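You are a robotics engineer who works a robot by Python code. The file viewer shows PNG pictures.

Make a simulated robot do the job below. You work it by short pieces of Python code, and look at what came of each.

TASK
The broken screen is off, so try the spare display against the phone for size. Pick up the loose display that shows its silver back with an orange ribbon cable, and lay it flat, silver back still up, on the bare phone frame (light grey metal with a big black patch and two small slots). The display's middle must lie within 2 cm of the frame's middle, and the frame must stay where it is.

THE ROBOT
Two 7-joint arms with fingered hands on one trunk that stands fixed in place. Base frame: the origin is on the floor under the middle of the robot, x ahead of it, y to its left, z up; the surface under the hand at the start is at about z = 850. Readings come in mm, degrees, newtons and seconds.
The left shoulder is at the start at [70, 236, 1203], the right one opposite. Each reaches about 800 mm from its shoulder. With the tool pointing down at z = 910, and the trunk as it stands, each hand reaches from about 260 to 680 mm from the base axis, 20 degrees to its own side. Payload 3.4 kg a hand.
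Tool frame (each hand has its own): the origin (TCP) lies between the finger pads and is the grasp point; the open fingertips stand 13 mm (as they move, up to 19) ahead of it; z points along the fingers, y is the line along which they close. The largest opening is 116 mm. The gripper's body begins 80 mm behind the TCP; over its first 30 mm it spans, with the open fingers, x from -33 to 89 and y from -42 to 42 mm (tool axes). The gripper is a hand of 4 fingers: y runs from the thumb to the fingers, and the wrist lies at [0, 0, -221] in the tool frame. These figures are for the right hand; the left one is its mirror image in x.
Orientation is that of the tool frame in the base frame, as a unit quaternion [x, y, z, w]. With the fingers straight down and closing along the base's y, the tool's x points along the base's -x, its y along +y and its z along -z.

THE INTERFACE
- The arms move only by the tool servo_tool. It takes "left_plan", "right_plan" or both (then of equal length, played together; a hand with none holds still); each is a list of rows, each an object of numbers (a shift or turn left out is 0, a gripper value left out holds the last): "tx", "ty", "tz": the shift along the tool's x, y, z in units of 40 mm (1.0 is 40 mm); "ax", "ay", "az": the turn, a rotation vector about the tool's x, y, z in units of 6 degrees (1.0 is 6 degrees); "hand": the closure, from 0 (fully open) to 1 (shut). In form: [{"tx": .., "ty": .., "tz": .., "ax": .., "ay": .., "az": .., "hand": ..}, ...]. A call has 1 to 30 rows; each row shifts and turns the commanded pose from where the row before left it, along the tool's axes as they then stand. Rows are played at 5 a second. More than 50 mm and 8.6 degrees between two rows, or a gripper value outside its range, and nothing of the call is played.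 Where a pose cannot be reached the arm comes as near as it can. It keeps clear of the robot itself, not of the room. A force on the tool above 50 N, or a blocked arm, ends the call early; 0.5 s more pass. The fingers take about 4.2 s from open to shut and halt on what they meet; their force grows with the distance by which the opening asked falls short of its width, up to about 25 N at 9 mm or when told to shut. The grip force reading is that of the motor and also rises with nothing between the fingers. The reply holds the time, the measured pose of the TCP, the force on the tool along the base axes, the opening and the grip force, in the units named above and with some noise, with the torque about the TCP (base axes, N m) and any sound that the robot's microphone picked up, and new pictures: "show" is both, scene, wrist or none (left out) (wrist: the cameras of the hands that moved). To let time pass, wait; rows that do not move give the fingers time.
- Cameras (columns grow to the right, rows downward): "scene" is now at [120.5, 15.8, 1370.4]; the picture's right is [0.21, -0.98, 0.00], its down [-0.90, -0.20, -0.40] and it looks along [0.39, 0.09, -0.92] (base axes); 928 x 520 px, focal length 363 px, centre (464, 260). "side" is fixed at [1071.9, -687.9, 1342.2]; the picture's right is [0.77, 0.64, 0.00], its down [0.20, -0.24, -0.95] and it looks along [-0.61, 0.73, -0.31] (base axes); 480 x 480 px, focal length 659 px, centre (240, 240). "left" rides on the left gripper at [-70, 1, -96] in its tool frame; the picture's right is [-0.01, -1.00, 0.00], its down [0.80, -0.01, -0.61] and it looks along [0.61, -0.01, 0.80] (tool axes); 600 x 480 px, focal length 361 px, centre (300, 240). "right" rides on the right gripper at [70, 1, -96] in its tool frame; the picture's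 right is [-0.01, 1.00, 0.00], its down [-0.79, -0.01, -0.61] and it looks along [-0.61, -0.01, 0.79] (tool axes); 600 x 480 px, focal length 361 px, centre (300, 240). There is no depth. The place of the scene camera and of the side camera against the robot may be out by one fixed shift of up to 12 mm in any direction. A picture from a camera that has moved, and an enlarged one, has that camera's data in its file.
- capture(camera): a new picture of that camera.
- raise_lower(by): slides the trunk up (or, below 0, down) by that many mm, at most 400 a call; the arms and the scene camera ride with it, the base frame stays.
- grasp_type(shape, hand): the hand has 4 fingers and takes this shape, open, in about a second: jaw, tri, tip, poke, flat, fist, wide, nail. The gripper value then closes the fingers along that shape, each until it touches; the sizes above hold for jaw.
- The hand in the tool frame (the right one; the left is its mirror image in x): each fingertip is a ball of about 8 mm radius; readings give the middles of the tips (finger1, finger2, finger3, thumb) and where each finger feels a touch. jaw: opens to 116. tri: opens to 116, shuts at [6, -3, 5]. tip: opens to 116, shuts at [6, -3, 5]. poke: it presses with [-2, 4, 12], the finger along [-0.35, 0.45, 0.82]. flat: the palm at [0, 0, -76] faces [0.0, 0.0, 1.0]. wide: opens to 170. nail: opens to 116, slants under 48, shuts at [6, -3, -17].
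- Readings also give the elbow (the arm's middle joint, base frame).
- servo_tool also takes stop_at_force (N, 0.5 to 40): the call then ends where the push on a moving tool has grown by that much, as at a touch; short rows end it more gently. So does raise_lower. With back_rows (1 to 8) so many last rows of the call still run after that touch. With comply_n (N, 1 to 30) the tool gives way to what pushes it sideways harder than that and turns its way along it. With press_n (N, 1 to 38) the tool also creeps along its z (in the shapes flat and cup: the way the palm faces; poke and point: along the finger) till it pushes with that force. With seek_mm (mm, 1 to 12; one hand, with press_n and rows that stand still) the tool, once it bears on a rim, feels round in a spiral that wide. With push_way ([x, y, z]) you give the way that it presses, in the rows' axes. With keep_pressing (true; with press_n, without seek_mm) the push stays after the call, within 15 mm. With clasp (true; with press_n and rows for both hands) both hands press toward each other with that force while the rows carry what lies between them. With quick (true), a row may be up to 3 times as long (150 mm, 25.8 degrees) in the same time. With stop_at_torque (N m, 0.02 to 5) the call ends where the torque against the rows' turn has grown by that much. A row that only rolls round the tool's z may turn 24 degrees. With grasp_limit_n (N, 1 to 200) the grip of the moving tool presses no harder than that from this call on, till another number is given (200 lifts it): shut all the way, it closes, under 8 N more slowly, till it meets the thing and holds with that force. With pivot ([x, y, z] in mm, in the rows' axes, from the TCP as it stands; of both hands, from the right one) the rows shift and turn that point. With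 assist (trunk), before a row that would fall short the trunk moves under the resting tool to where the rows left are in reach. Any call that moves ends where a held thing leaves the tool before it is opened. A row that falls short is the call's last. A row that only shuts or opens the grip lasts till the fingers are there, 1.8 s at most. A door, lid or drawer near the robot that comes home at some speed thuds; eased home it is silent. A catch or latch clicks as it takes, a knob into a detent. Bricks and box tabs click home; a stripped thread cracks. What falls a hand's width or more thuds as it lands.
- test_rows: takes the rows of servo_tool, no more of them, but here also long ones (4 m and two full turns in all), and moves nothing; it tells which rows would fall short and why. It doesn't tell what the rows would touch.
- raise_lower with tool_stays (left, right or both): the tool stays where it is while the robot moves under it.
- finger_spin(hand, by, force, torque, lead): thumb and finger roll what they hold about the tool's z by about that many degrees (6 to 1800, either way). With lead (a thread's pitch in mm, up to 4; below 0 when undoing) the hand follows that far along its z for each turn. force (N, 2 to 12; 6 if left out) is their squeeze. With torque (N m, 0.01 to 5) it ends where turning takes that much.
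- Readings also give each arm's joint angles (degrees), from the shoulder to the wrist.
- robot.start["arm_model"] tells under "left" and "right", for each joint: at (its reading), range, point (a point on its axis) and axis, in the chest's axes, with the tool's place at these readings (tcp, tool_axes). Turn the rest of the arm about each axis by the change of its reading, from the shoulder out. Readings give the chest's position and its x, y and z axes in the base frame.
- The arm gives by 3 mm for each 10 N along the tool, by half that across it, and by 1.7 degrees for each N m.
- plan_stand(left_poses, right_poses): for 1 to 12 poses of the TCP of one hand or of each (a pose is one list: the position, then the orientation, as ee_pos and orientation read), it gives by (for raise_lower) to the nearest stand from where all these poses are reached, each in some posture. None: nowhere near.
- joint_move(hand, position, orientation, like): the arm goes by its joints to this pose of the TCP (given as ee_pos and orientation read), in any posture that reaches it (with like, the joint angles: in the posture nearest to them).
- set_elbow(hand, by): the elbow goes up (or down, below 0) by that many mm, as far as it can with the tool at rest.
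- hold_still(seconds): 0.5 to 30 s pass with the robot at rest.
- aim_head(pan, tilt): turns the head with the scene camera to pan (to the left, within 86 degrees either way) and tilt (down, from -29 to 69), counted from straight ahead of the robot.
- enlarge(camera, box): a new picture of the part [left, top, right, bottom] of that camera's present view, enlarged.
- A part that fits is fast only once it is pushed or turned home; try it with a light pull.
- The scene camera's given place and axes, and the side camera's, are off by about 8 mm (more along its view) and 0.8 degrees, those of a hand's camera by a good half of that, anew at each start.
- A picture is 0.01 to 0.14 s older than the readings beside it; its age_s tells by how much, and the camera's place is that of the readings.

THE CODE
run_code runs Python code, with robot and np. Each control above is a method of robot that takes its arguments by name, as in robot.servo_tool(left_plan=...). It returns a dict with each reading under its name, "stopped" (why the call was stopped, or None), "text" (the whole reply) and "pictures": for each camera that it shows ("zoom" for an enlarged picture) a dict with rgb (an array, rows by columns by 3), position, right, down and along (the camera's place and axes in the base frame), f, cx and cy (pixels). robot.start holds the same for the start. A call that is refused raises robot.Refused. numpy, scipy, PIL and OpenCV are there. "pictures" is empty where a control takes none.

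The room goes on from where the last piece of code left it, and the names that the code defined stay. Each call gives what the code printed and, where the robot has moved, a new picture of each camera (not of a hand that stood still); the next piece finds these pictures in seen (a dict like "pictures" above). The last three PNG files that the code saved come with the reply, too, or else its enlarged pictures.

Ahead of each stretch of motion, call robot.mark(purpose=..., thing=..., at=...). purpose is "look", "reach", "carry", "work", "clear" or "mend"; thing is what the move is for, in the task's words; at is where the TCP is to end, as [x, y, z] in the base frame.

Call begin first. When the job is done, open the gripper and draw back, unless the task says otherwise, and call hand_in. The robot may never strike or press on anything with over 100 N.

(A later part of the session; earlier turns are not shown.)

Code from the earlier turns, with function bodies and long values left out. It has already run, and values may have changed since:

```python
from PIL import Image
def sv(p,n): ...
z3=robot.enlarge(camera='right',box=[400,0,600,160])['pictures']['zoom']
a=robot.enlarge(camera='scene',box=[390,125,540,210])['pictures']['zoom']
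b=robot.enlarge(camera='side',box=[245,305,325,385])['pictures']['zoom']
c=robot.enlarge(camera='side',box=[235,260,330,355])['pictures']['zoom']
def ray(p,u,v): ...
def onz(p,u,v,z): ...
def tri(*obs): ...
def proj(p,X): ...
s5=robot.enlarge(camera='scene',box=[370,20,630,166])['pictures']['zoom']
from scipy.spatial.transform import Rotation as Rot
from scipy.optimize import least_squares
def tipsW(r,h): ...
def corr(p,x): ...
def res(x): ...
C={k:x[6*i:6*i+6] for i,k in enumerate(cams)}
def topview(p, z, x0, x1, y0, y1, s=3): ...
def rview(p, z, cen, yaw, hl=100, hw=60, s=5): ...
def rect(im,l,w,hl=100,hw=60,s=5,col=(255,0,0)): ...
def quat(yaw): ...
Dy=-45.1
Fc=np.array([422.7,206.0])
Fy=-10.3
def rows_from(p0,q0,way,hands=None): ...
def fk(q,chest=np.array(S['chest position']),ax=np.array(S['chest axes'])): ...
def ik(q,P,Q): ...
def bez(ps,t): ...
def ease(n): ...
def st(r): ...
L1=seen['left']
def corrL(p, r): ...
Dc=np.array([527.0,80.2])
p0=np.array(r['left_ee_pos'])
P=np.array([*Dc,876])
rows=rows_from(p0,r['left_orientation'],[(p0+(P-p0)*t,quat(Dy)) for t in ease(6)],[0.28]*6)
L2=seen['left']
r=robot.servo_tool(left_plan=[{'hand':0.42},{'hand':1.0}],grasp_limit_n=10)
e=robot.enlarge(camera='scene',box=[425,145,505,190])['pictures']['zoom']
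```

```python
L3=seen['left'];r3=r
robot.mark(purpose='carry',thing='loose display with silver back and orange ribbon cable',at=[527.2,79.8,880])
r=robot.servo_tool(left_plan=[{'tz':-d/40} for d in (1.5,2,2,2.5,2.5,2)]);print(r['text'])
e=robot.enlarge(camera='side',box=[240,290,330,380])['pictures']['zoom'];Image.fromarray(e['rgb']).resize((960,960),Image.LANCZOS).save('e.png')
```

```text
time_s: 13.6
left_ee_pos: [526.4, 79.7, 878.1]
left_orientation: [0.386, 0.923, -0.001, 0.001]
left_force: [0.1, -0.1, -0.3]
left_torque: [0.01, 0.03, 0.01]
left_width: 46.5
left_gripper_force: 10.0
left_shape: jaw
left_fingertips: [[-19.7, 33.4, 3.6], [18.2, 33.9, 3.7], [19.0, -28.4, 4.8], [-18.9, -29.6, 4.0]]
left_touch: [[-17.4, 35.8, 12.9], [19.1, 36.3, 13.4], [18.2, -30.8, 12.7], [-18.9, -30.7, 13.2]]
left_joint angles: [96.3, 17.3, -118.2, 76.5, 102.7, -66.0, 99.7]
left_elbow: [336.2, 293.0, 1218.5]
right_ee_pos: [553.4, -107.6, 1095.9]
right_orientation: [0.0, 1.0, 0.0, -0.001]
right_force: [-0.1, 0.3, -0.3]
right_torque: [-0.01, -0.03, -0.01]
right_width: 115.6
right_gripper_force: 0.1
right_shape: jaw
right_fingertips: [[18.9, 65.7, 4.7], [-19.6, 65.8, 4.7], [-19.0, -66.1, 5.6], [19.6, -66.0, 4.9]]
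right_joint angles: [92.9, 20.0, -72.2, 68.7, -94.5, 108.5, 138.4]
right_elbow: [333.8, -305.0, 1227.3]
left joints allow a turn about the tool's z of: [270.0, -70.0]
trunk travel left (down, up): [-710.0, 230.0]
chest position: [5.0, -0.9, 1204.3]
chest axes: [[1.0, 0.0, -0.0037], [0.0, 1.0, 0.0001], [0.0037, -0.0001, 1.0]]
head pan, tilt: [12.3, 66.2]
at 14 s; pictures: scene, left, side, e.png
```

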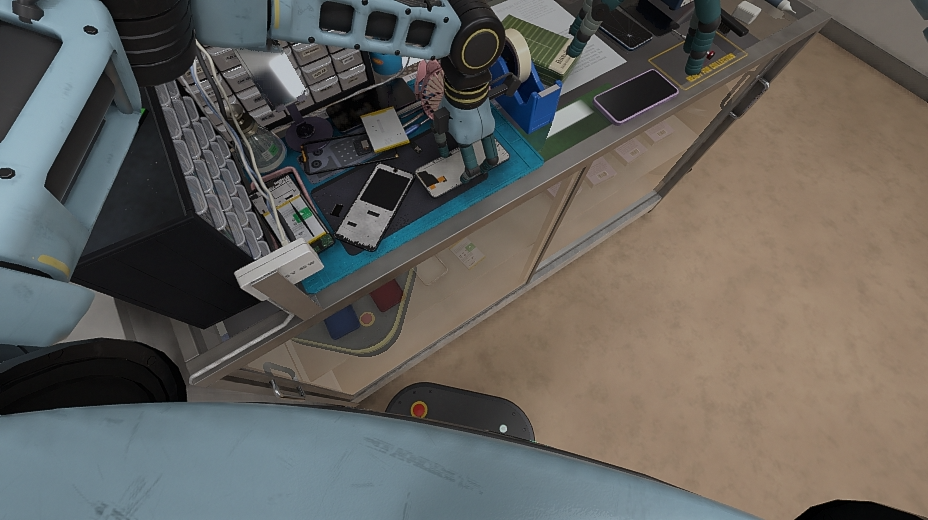

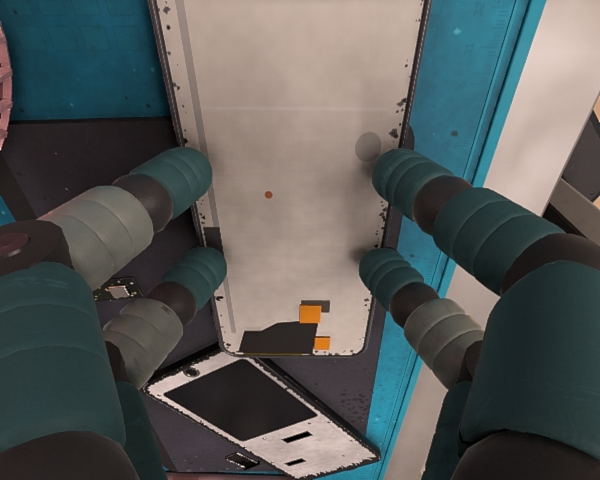

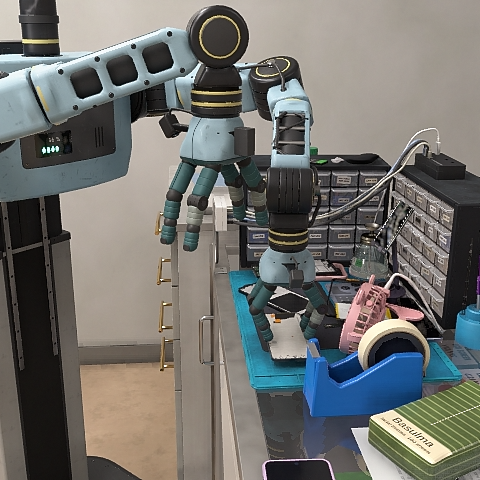

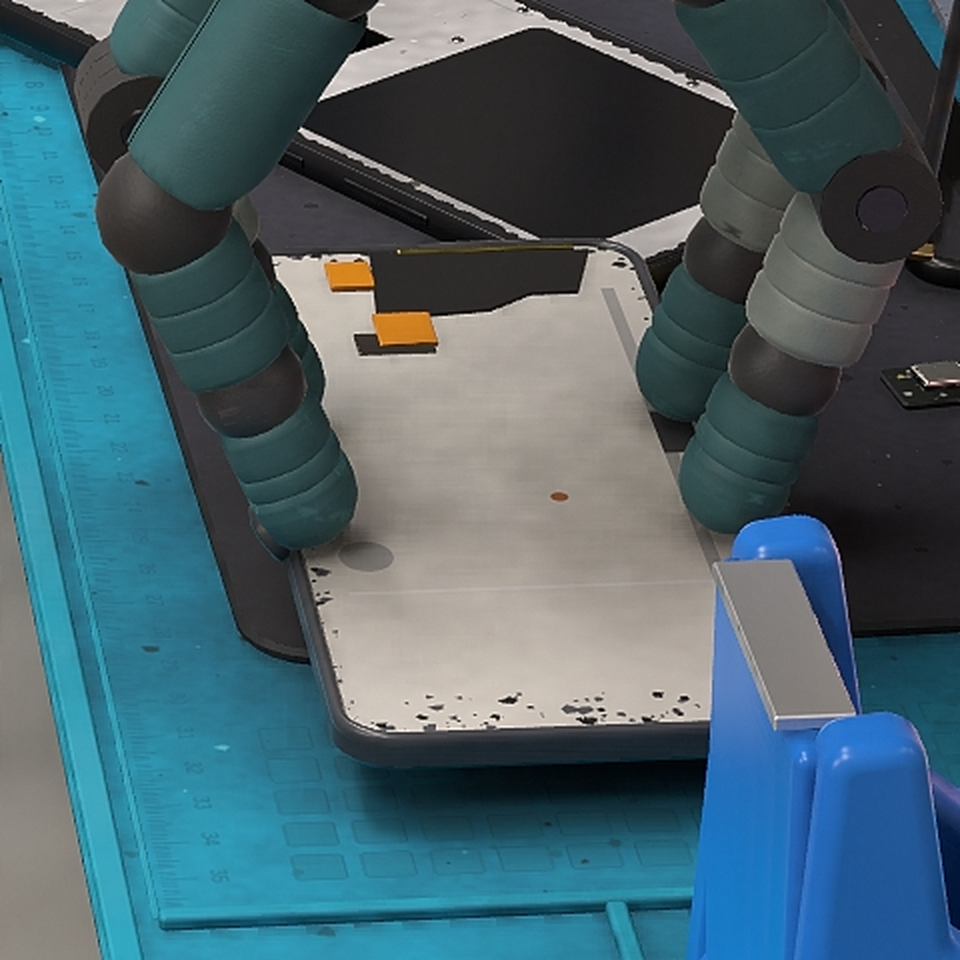

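```python
L4=seen['left'];r4=r
Rt=Rot.from_quat(r['left_orientation']);p0=np.array(r['left_ee_pos'])
dot=Rt.inv().apply(onz(L4,268.5,195,p0[2]-12.3)-p0);off=np.array([dot[0]+8.3,2.4,0]);print(dot,off)
e1=np.array([np.cos(np.radians(Fy)),np.sin(np.radians(Fy)),0]);e2=np.array([-e1[1],e1[0],0])
T=np.array([*Fc,0])+1.0*e1-0.5*e2-Rot.from_quat(quat(Fy)).apply(off);print(T)
robot.mark(purpose='carry',thing='loose display, onto the bare phone frame',at=[float(T[0]),float(T[1]),877])
n=15;way=[]
y0=(Rt*Rot.from_quat([0,1,0,0]).inv()).as_euler('zyx',degrees=True)[0]
zs=[882,887,890,892,893,893,893,893,893,893,893,892,891,890,889]
for i in range(n):
    s=max(0,i/(n-1));s=s*s*(3-2*s)
    way.append(([*(p0[:2]+(T[:2]-p0[:2])*s),zs[i]],quat(y0+(Fy-y0)*s)))
r=robot.servo_tool(left_plan=rows_from(p0,r['left_orientation'],way));print(r['text'])
e=robot.enlarge(camera='side',box=[235,245,335,345])['pictures']['zoom'];Image.fromarray(e['rgb']).resize((960,960),Image.LANCZOS).save('e.png')
g=robot.enlarge(camera='scene',box=[270,145,480,265])['pictures']['zoom'];sv(g,'a2.png')
zt=r['left_ee_pos'][2]-12.3-1.5
i1=rect(rview(corr(g,C['scene']),zt,Fc,Fy),160,74.5);i2=rect(rview(corr(e,C['side']),zt,Fc,Fy),160,74.5)
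Image.fromarray(np.vstack([i1,i2])).save('rf.png')
```

```text
[-6.1 12.4 12.3] [2.2 2.4 0. ]
[425.3 202.6   0. ]
time_s: 14.8
left_ee_pos: [512.8, 97.7, 893.5]
left_orientation: [0.344, 0.939, 0.0, 0.003]
left_force: [-0.1, 1.3, -0.1]
left_torque: [-0.02, -0.01, 0.03]
left_width: 18.1
left_gripper_force: 0.0
left_shape: jaw
left_fingertips: [[-19.4, 17.2, 4.0], [19.0, 16.0, 4.2], [18.8, -14.0, 3.4], [-18.4, -16.6, 3.1]]
left_joint angles: [99.3, 22.3, -118.5, 83.9, 101.9, -66.2, 106.7]
left_elbow: [332.6, 318.7, 1232.5]
right_ee_pos: [553.0, -107.2, 1096.1]
right_orientation: [0.0, 1.0, 0.0, -0.001]
right_force: [0.3, 0.8, -0.9]
right_torque: [0.01, -0.02, 0.04]
right_width: 115.6
right_gripper_force: 0.2
right_shape: jaw
right_fingertips: [[18.9, 65.7, 4.7], [-19.6, 65.8, 4.7], [-19.0, -66.1, 5.6], [19.6, -66.0, 4.9]]
right_joint angles: [92.9, 20.0, -72.2, 68.7, -94.5, 108.5, 138.4]
right_elbow: [333.8, -305.0, 1227.3]
left joints allow a turn about the tool's z of: [270.0, -70.0]
trunk travel left (down, up): [-710.0, 230.0]
chest position: [4.5, -0.4, 1204.4]
chest axes: [[1.0, 0.0, -0.0033], [0.0, 1.0, -0.0003], [0.0033, 0.0003, 1.0]]
head pan, tilt: [12.3, 66.2]
stopped in row 5 (left hand): the held thing left the tool; the commanded pose is now the measured one
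at 15 s; pictures: scene, left, side, e.png, a2.png, rf.png
```

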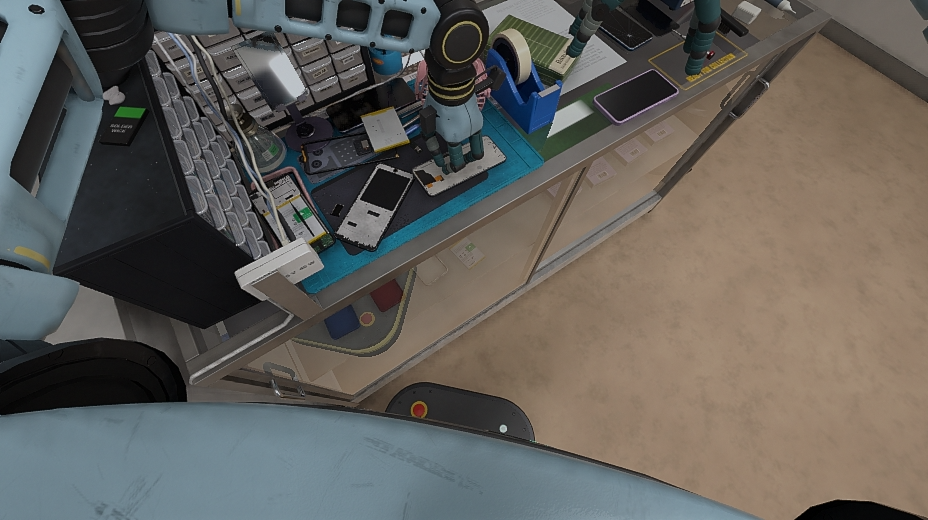

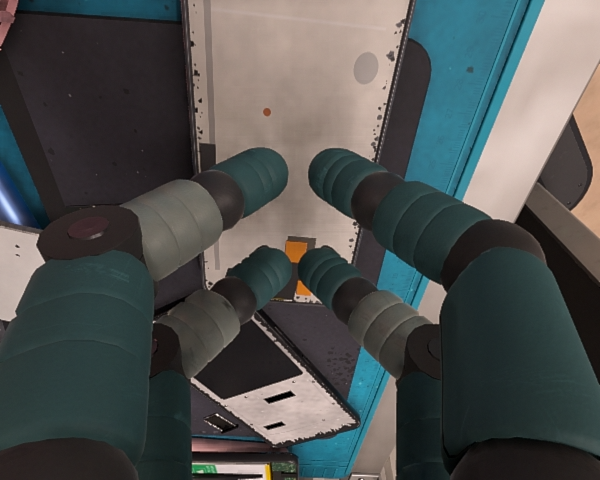

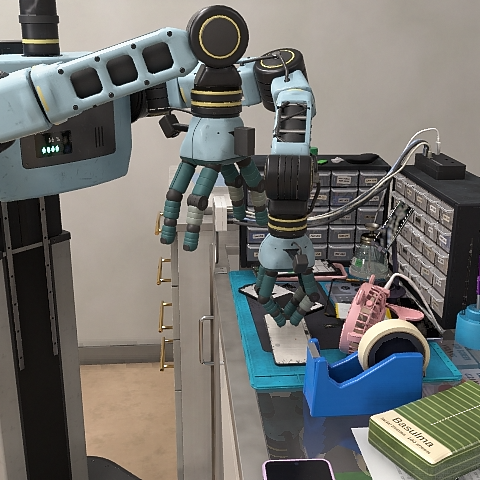

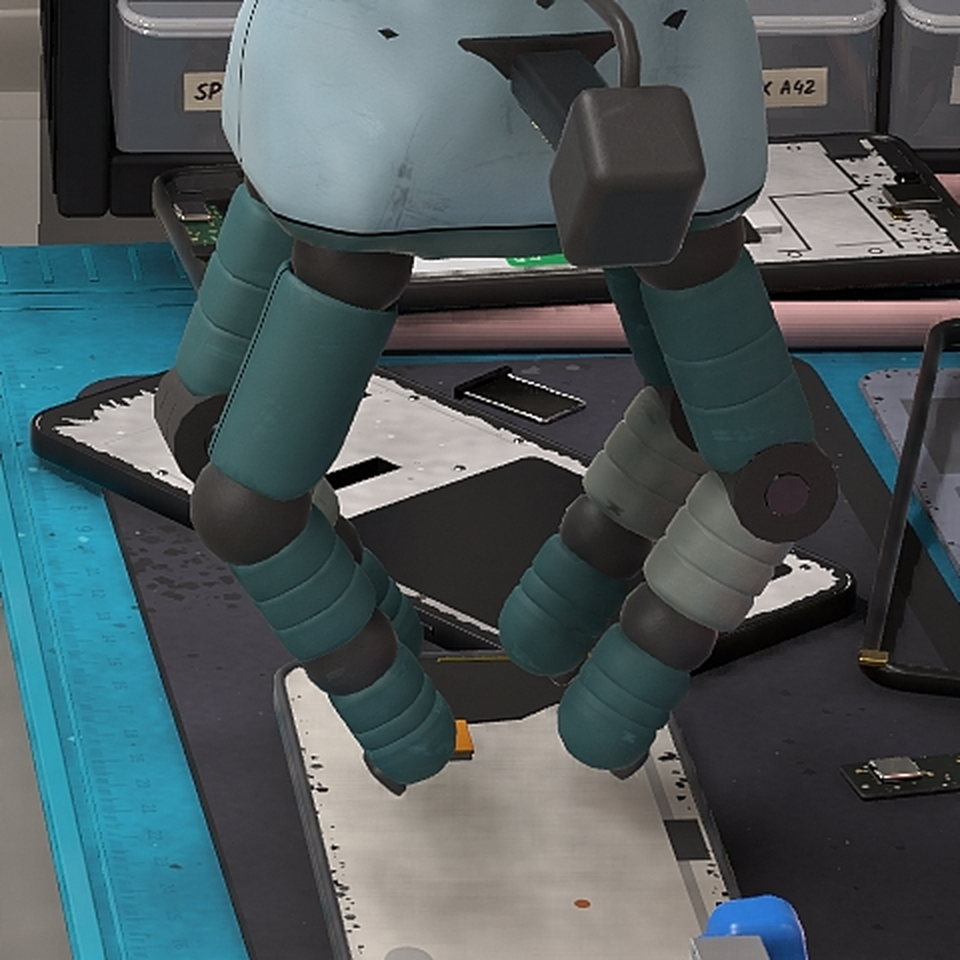

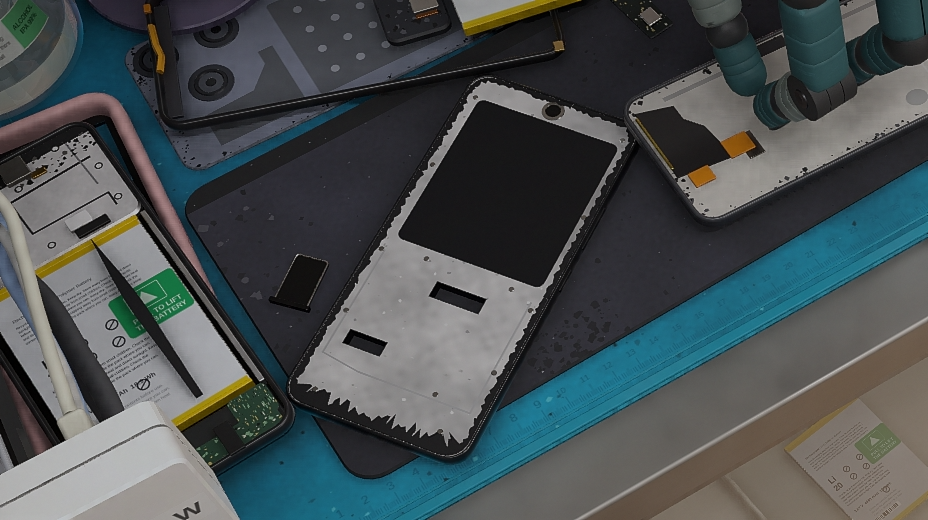

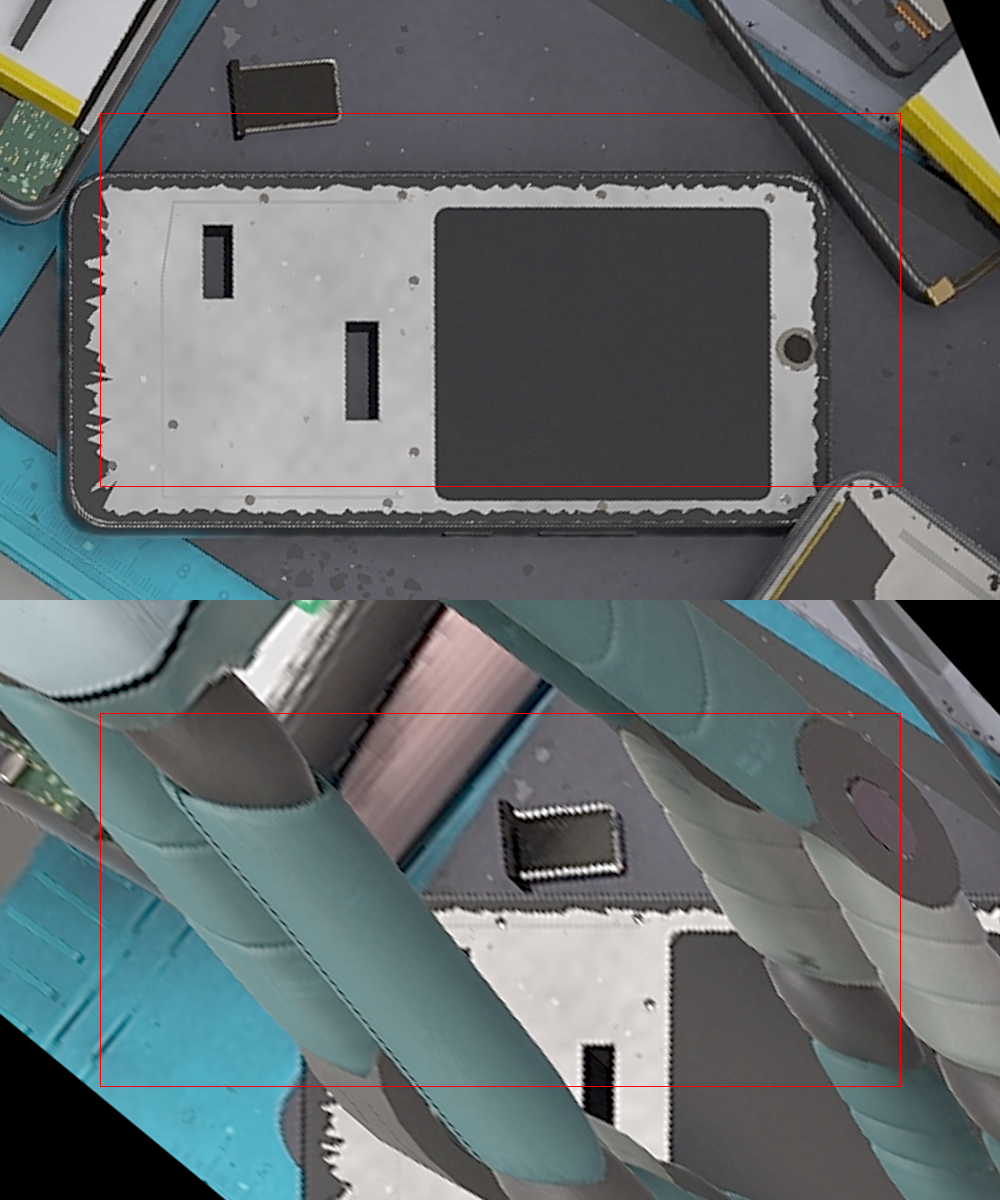

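```python
L5=seen['left'];r5=r
a5=robot.enlarge(camera='scene',box=[390,125,540,210])['pictures']['zoom']; sv(a5,'a.png')
b5=robot.enlarge(camera='side',box=[245,305,325,385])['pictures']['zoom']; Image.fromarray(b5['rgb']).resize((960,960),Image.LANCZOS).save('b.png')
z5=robot.enlarge(camera='right',box=[400,0,600,160])['pictures']['zoom']; sv(z5,'z3.png')
```

```text
at 15 s; pictures: a.png, b.png, z3.png
```

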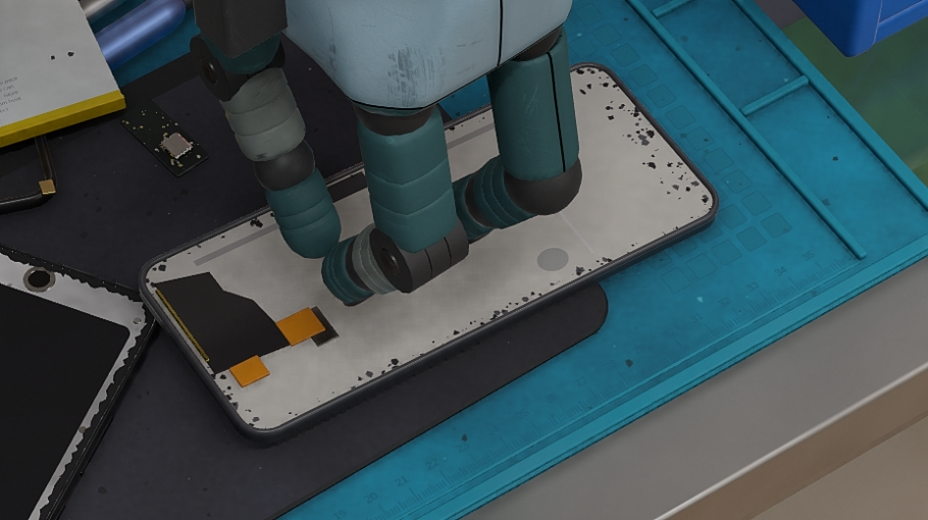

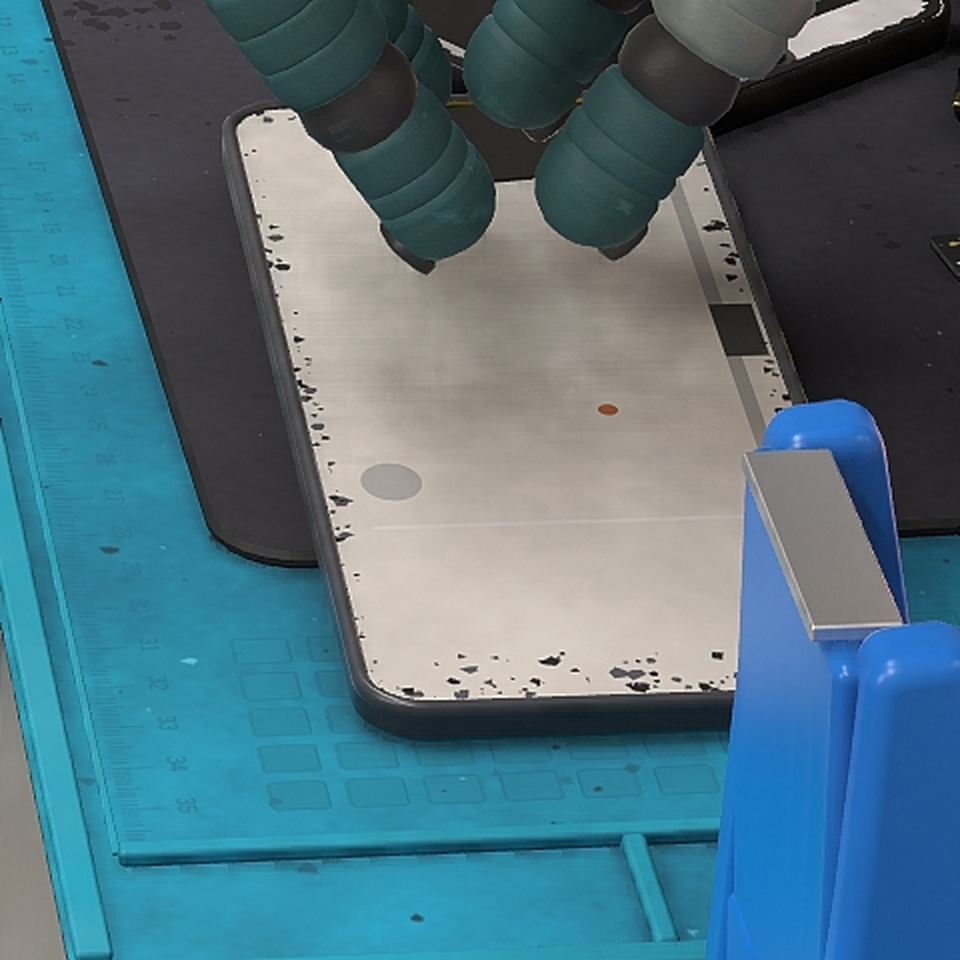

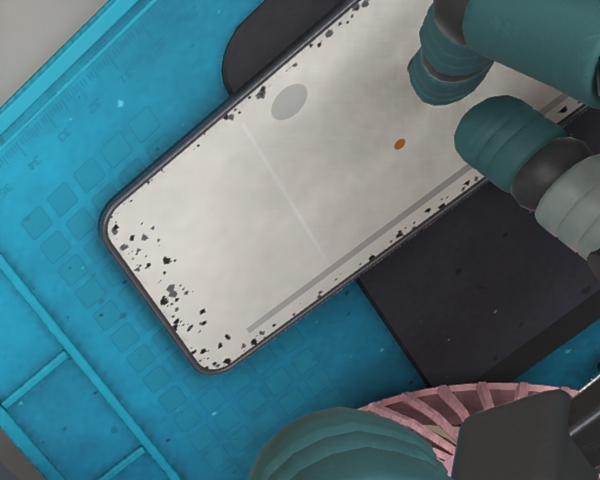

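```python
A_=corr(a,C['scene']);B_=corr(b,C['side']);Z_=corr(z3,C['right'])
obs=[]
for (o,n_,z) in [((578,272.5),(552.5,259.5),857.5),((326,348.5),(300.5,326),858.4),((277,396),(250,371.5),858.4),((667,147),(639,138),857.5),((420,382),(395,361.5),857.5)]:
    obs.append((A_,onz(A_,*o,z),np.array(n_)+[3,-1]))
for (o,n_) in [((555.5,429),(607.5,409.5)),((339,497),(391.5,482)),((686,354),(738,330)),((498,661),(550,659.5)),((226,297),(279,266))]:
    obs.append((B_,onz(B_,o[0]/2,o[1]/2,857.5),np.array(n_)/2))
for (o,n_) in [((374.5,130),(400,144)),((263.5,88),(289,102))]:
    obs.append((Z_,onz(Z_,*o,857.5),np.array(n_)-[2,.5]))
c0=np.array([527.4,80.2,857.5]);RD=Rot.from_euler('z',Dy,degrees=True)
def rs(x):
    R=RD*Rot.from_rotvec(np.radians(x[3:]))*RD.inv()
    return np.concatenate([proj(p,c0+x[:3]+R.apply(X-c0))-uv for p,X,uv in obs])
so=least_squares(rs,np.zeros(6));print(np.round(so.x,2).tolist(),so.fun, RD.inv().apply(so.x[:3]))
print('hand cam dot now',onz(L5,267,112,862.5),'before',onz(L2,273.7,201,860),onz(L1,280.5,126.5,860))
```

```text
[3.36, 7.17, 1.5, -0.1, 2.65, -0.09] [-0.1 -0.4 -0.4  0.7  0.5  0.5  2.2  1.8 -0.9  0.4  0.3 -0.1  0.6 -0.3
 -0.1 -0.4  1.2 -0.2 -0.3 -0.6  0.1  0.7  0.1  0.5] [-2.7  7.4  1.5]
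hand cam dot now [541.6  88.6 862.5] before [539.  83. 860.] [537.9  80.2 860. ]
at 15 s; pictures: none, as the robot has not moved
```

```python
Dy2=-45.2;d1=np.array([np.cos(np.radians(Dy2)),np.sin(np.radians(Dy2))])
G=np.array([531.1,86.8])-32*d1
robot.mark(purpose='mend',thing='loose display with silver back and orange ribbon cable',at=[float(G[0]),float(G[1]),868])
def yawof(r): return (Rot.from_quat(r['left_orientation'])*Rot.from_quat([0,1,0,0]).inv()).as_euler('zyx',degrees=True)[0]
p0=np.array(r['left_ee_pos']);y0=yawof(r);P=np.array([*G,884])
rows=rows_from(p0,r['left_orientation'],[(p0+(P-p0)*t,quat(y0+(Dy2-y0)*t)) for t in ease(12)],[0.32]*12)
r=robot.servo_tool(left_plan=rows,show='wrist');st(r)
L6=r['pictures']['left']
Image.fromarray(rect(rview(L6,863,[531.1,86.8],Dy2),160,69)).save('rd.png')
if r['left_width']>76:
    p0=np.array(r['left_ee_pos']);P=np.array([*G,865.5])
    f=np.cumsum([3,3,3,2,1.5,1,1,1,1,1,1]);f=f/f[-1]
    rows=rows_from(p0,r['left_orientation'],[(np.r_[p0[:2]+(G-p0[:2])*min(1,3*t),p0[2]+(P[2]-p0[2])*t],quat(Dy2)) for t in f])
    r=robot.servo_tool(left_plan=rows,stop_at_force=3.5);print(r['text'])
e=robot.enlarge(camera='side',box=[245,285,335,375])['pictures']['zoom'];Image.fromarray(e['rgb']).resize((960,960),Image.LANCZOS).save('e.png')
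```

```text
stopped None
time_s 18.1
left_ee_pos [508.1, 109.3, 885.0]
left_orientation [0.382, 0.924, -0.001, -0.002]
left_force [0.2, 0.3, 0.3]
left_torque [0.01, 0.02, -0.01]
left_width 78.5
left_gripper_force 0.0
left_fingertips [[-19.7, 47.9, 4.5], [18.5, 47.4, 4.8], [18.5, -47.3, 4.9], [-19.1, -46.9, 5.3]]
left_joint angles [98.4, 24.3, -118.7, 85.1, 100.8, -65.7, 101.7]
left_elbow [328.6, 325.3, 1226.5]
chest position [4.8, -0.7, 1204.3]
time_s: 21.0
left_ee_pos: [510.8, 109.0, 868.6]
left_orientation: [0.386, 0.922, 0.001, 0.002]
left_force: [0.0, 0.1, 2.8]
left_torque: [0.04, -0.04, 0.01]
left_width: 78.6
left_gripper_force: 0.0
left_shape: jaw
left_fingertips: [[-19.7, 47.9, 4.5], [18.5, 47.4, 4.8], [18.5, -47.3, 4.9], [-19.1, -46.9, 5.3]]
left_touch: [[-16.5, 52.4, 13.0], [20.5, 52.4, 13.1], [19.3, -47.4, 12.3], -]
left_joint angles: [96.3, 23.5, -119.2, 83.9, 98.9, -64.2, 101.6]
left_elbow: [329.7, 323.0, 1216.3]
right_ee_pos: [553.2, -107.4, 1095.8]
right_orientation: [0.0, 1.0, 0.0, -0.001]
right_force: [0.5, 0.4, -0.2]
right_torque: [-0.01, -0.01, -0.02]
right_width: 115.6
right_gripper_force: 0.1
right_shape: jaw
right_fingertips: [[18.9, 65.7, 4.7], [-19.6, 65.8, 4.7], [-19.0, -66.1, 5.6], [19.6, -66.0, 4.9]]
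right_joint angles: [92.9, 20.0, -72.2, 68.6, -94.5, 108.5, 138.4]
right_elbow: [333.8, -305.0, 1227.3]
left joints allow a turn about the tool's z of: [270.0, -70.0]
trunk travel left (down, up): [-710.0, 230.0]
chest position: [3.6, 0.2, 1204.3]
chest axes: [[1.0, 0.0, -0.0033], [0.0, 1.0, -0.0001], [0.0033, 0.0001, 1.0]]
head pan, tilt: [12.3, 66.2]
stopped in row 11 (left hand): the force on the tool changed by as much as was asked; the commanded pose now lies on the row's line, as far along as the tool got
at 21 s; pictures: scene, left, side, rd.png, e.png
```

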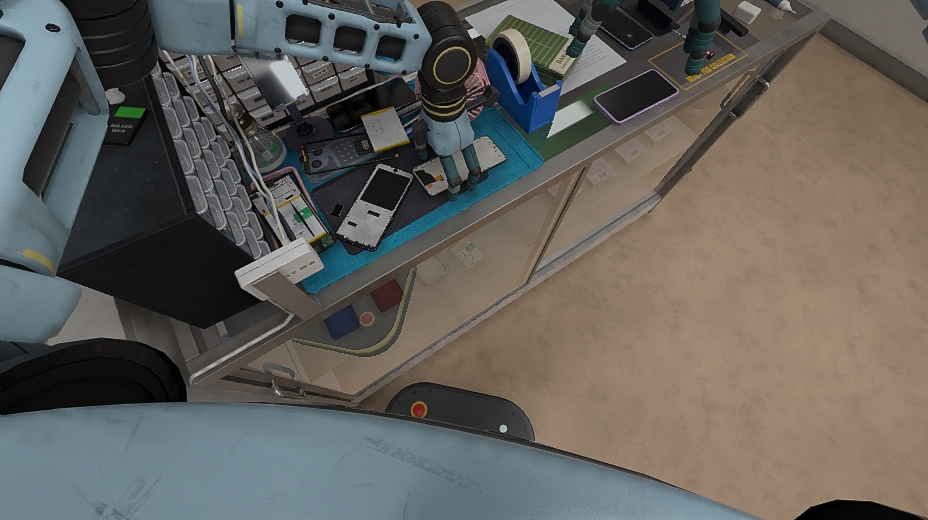

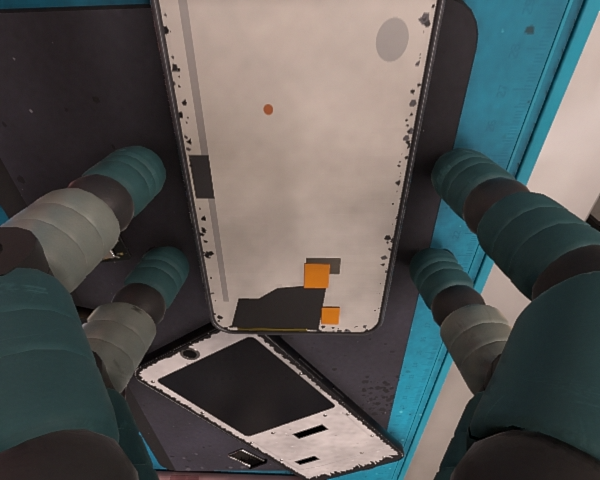

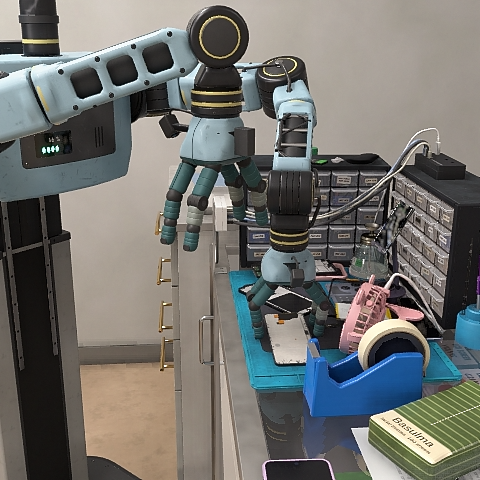

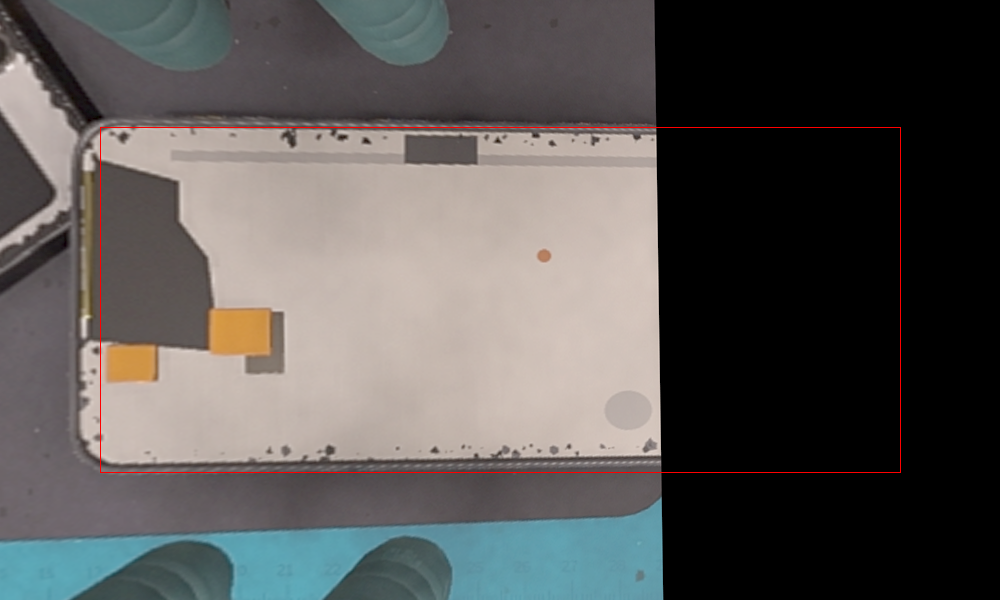

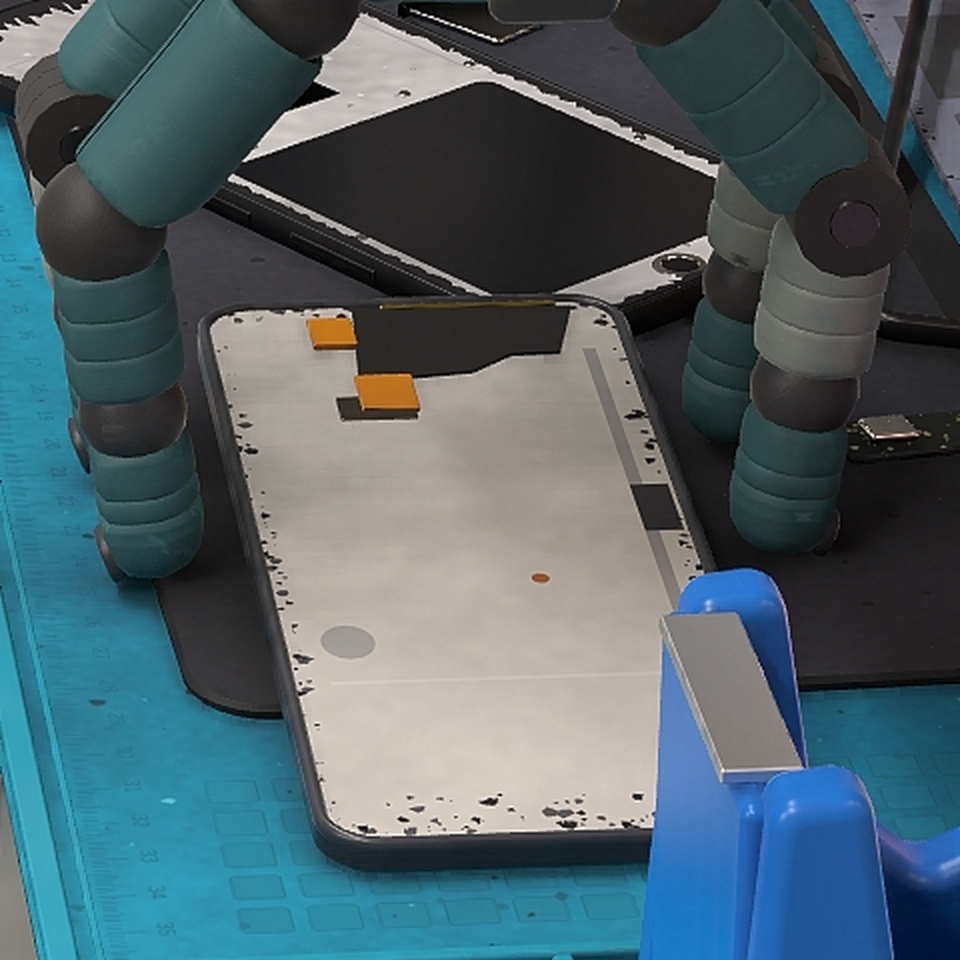

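```python
L7=seen['left'];r7=r
r=robot.servo_tool(left_plan=[{'hand':1.0}],grasp_limit_n=6,press_n=3);print(r['text'])
e=robot.enlarge(camera='side',box=[245,285,335,375])['pictures']['zoom'];Image.fromarray(e['rgb']).resize((960,960),Image.LANCZOS).save('e.png')
```

```text
time_s: 22.8
left_ee_pos: [509.6, 106.9, 867.8]
left_orientation: [0.385, 0.923, 0.002, 0.003]
left_force: [-0.9, -0.4, 1.5]
left_torque: [0.04, -0.1, 0.0]
left_width: 65.1
left_gripper_force: 6.3
left_shape: jaw
left_fingertips: [[-19.3, 37.2, 5.3], [18.8, 35.6, 4.0], [18.4, -44.2, 5.4], [-18.7, -41.5, 5.6]]
left_touch: [[-17.9, 32.4, 7.9], [18.9, 32.0, 6.9], [19.3, -39.3, 5.4], [-17.0, -38.5, 8.2]]
left_joint angles: [96.4, 23.4, -119.1, 84.0, 98.8, -64.2, 101.8]
left_elbow: [329.7, 323.0, 1216.3]
right_ee_pos: [552.9, -107.8, 1096.1]
right_orientation: [0.001, 1.0, 0.001, -0.001]
right_force: [0.3, -0.5, -0.7]
right_torque: [0.0, 0.03, 0.0]
right_width: 115.6
right_gripper_force: 0.0
right_shape: jaw
right_fingertips: [[18.9, 65.7, 4.7], [-19.6, 65.8, 4.7], [-19.0, -66.1, 5.6], [19.6, -66.0, 4.9]]
right_joint angles: [92.9, 20.0, -72.2, 68.6, -94.5, 108.5, 138.4]
right_elbow: [333.8, -305.0, 1227.3]
left joints allow a turn about the tool's z of: [270.0, -70.0]
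trunk travel left (down, up): [-710.0, 230.0]
chest position: [3.3, -0.0, 1204.3]
chest axes: [[1.0, 0.0, -0.0029], [0.0, 1.0, 0.0001], [0.0029, -0.0001, 1.0]]
head pan, tilt: [12.3, 66.2]
at 23 s; pictures: scene, left, side, e.png
```

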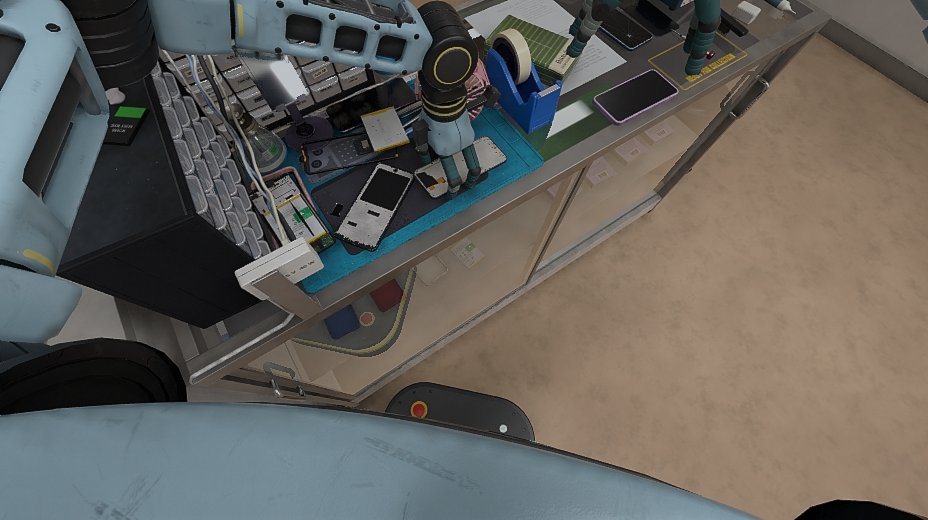

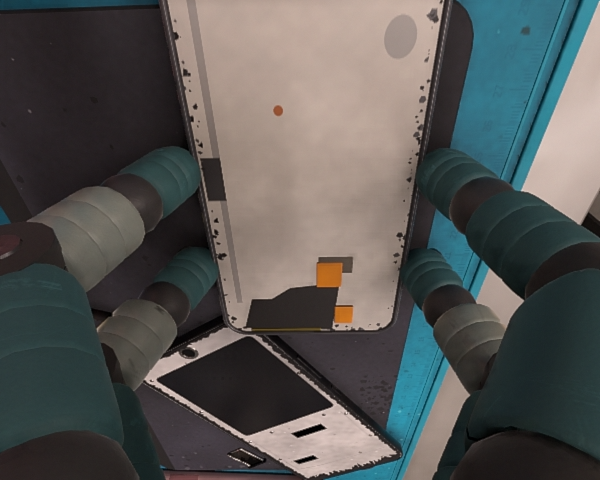

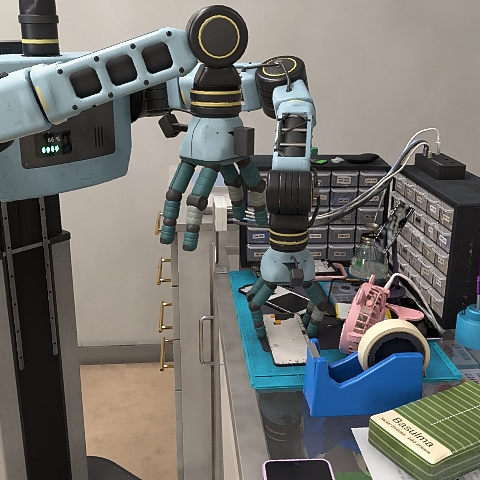

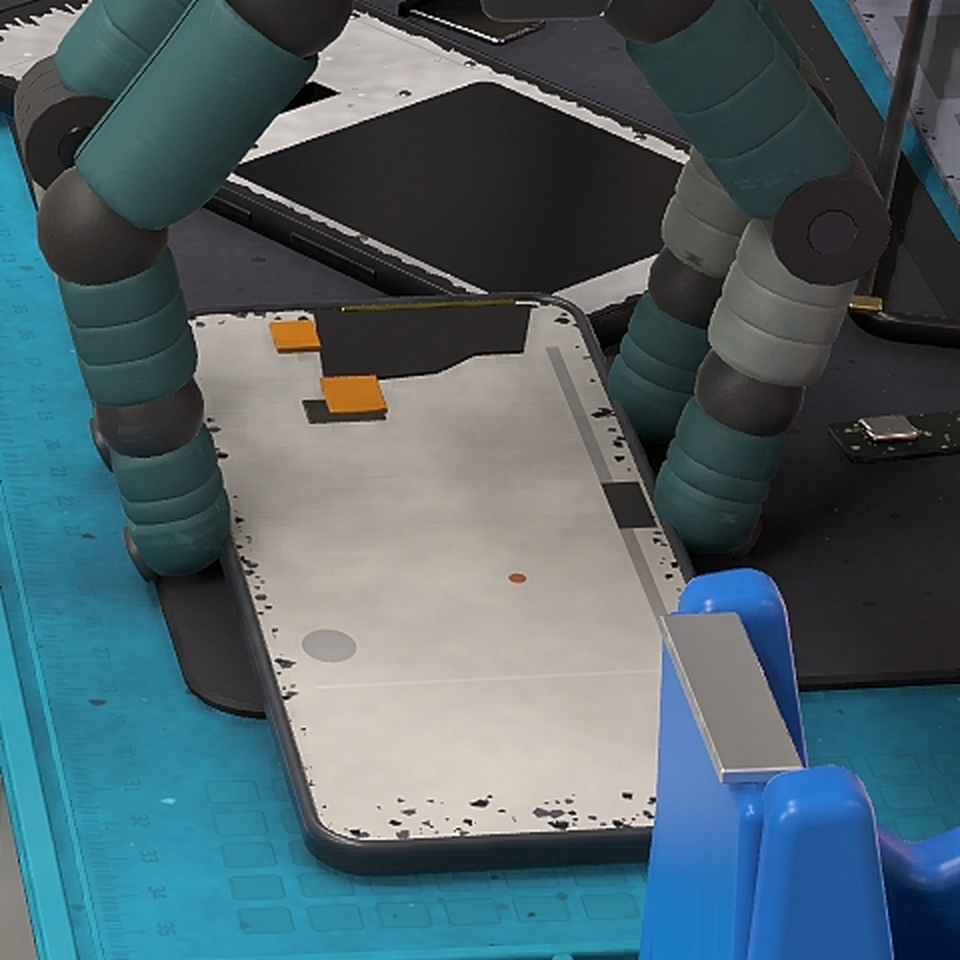

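```python
L8=seen['left'];r8=r
robot.mark(purpose='carry',thing='loose display, onto the bare phone frame',at=[509.6,106.9,886])
r=robot.servo_tool(left_plan=[{'tz':-d/40} for d in (2,4,5,5,3)]);print(r['text'])
e=robot.enlarge(camera='side',box=[245,285,335,375])['pictures']['zoom'];Image.fromarray(e['rgb']).resize((960,960),Image.LANCZOS).save('e.png')
a9=robot.enlarge(camera='scene',box=[390,125,540,210])['pictures']['zoom']; sv(a9,'a.png')
```

```text
time_s: 24.1
left_ee_pos: [508.8, 106.3, 885.2]
left_orientation: [0.386, 0.922, 0.0, 0.001]
left_force: [0.6, -0.4, 0.0]
left_torque: [0.01, 0.03, -0.01]
left_width: 42.3
left_gripper_force: 0.0
left_shape: jaw
left_fingertips: [[-19.4, 25.5, 4.1], [19.7, 25.6, 3.6], [19.3, -30.4, 3.9], [-19.4, -31.4, 4.1]]
left_joint angles: [97.9, 24.4, -118.0, 85.3, 99.7, -66.0, 101.7]
left_elbow: [327.8, 325.5, 1227.8]
right_ee_pos: [553.3, -107.4, 1095.9]
right_orientation: [0.0, 1.0, 0.0, -0.001]
right_force: [-0.4, 0.3, 0.1]
right_torque: [0.03, -0.02, 0.0]
right_width: 115.6
right_gripper_force: 0.1
right_shape: jaw
right_fingertips: [[18.9, 65.7, 4.7], [-19.6, 65.8, 4.7], [-19.0, -66.1, 5.6], [19.6, -66.0, 4.9]]
right_joint angles: [92.9, 20.0, -72.2, 68.7, -94.5, 108.5, 138.4]
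right_elbow: [333.8, -305.0, 1227.3]
left joints allow a turn about the tool's z of: [270.0, -70.0]
trunk travel left (down, up): [-710.0, 230.0]
chest position: [4.0, 0.2, 1204.4]
chest axes: [[1.0, 0.0, -0.0036], [0.0, 1.0, -0.0001], [0.0036, 0.0001, 1.0]]
head pan, tilt: [12.3, 66.2]
stopped in row 5 (left hand): the held thing left the tool; the commanded pose is now the measured one
at 25 s; pictures: scene, left, side, e.png, a.png
```

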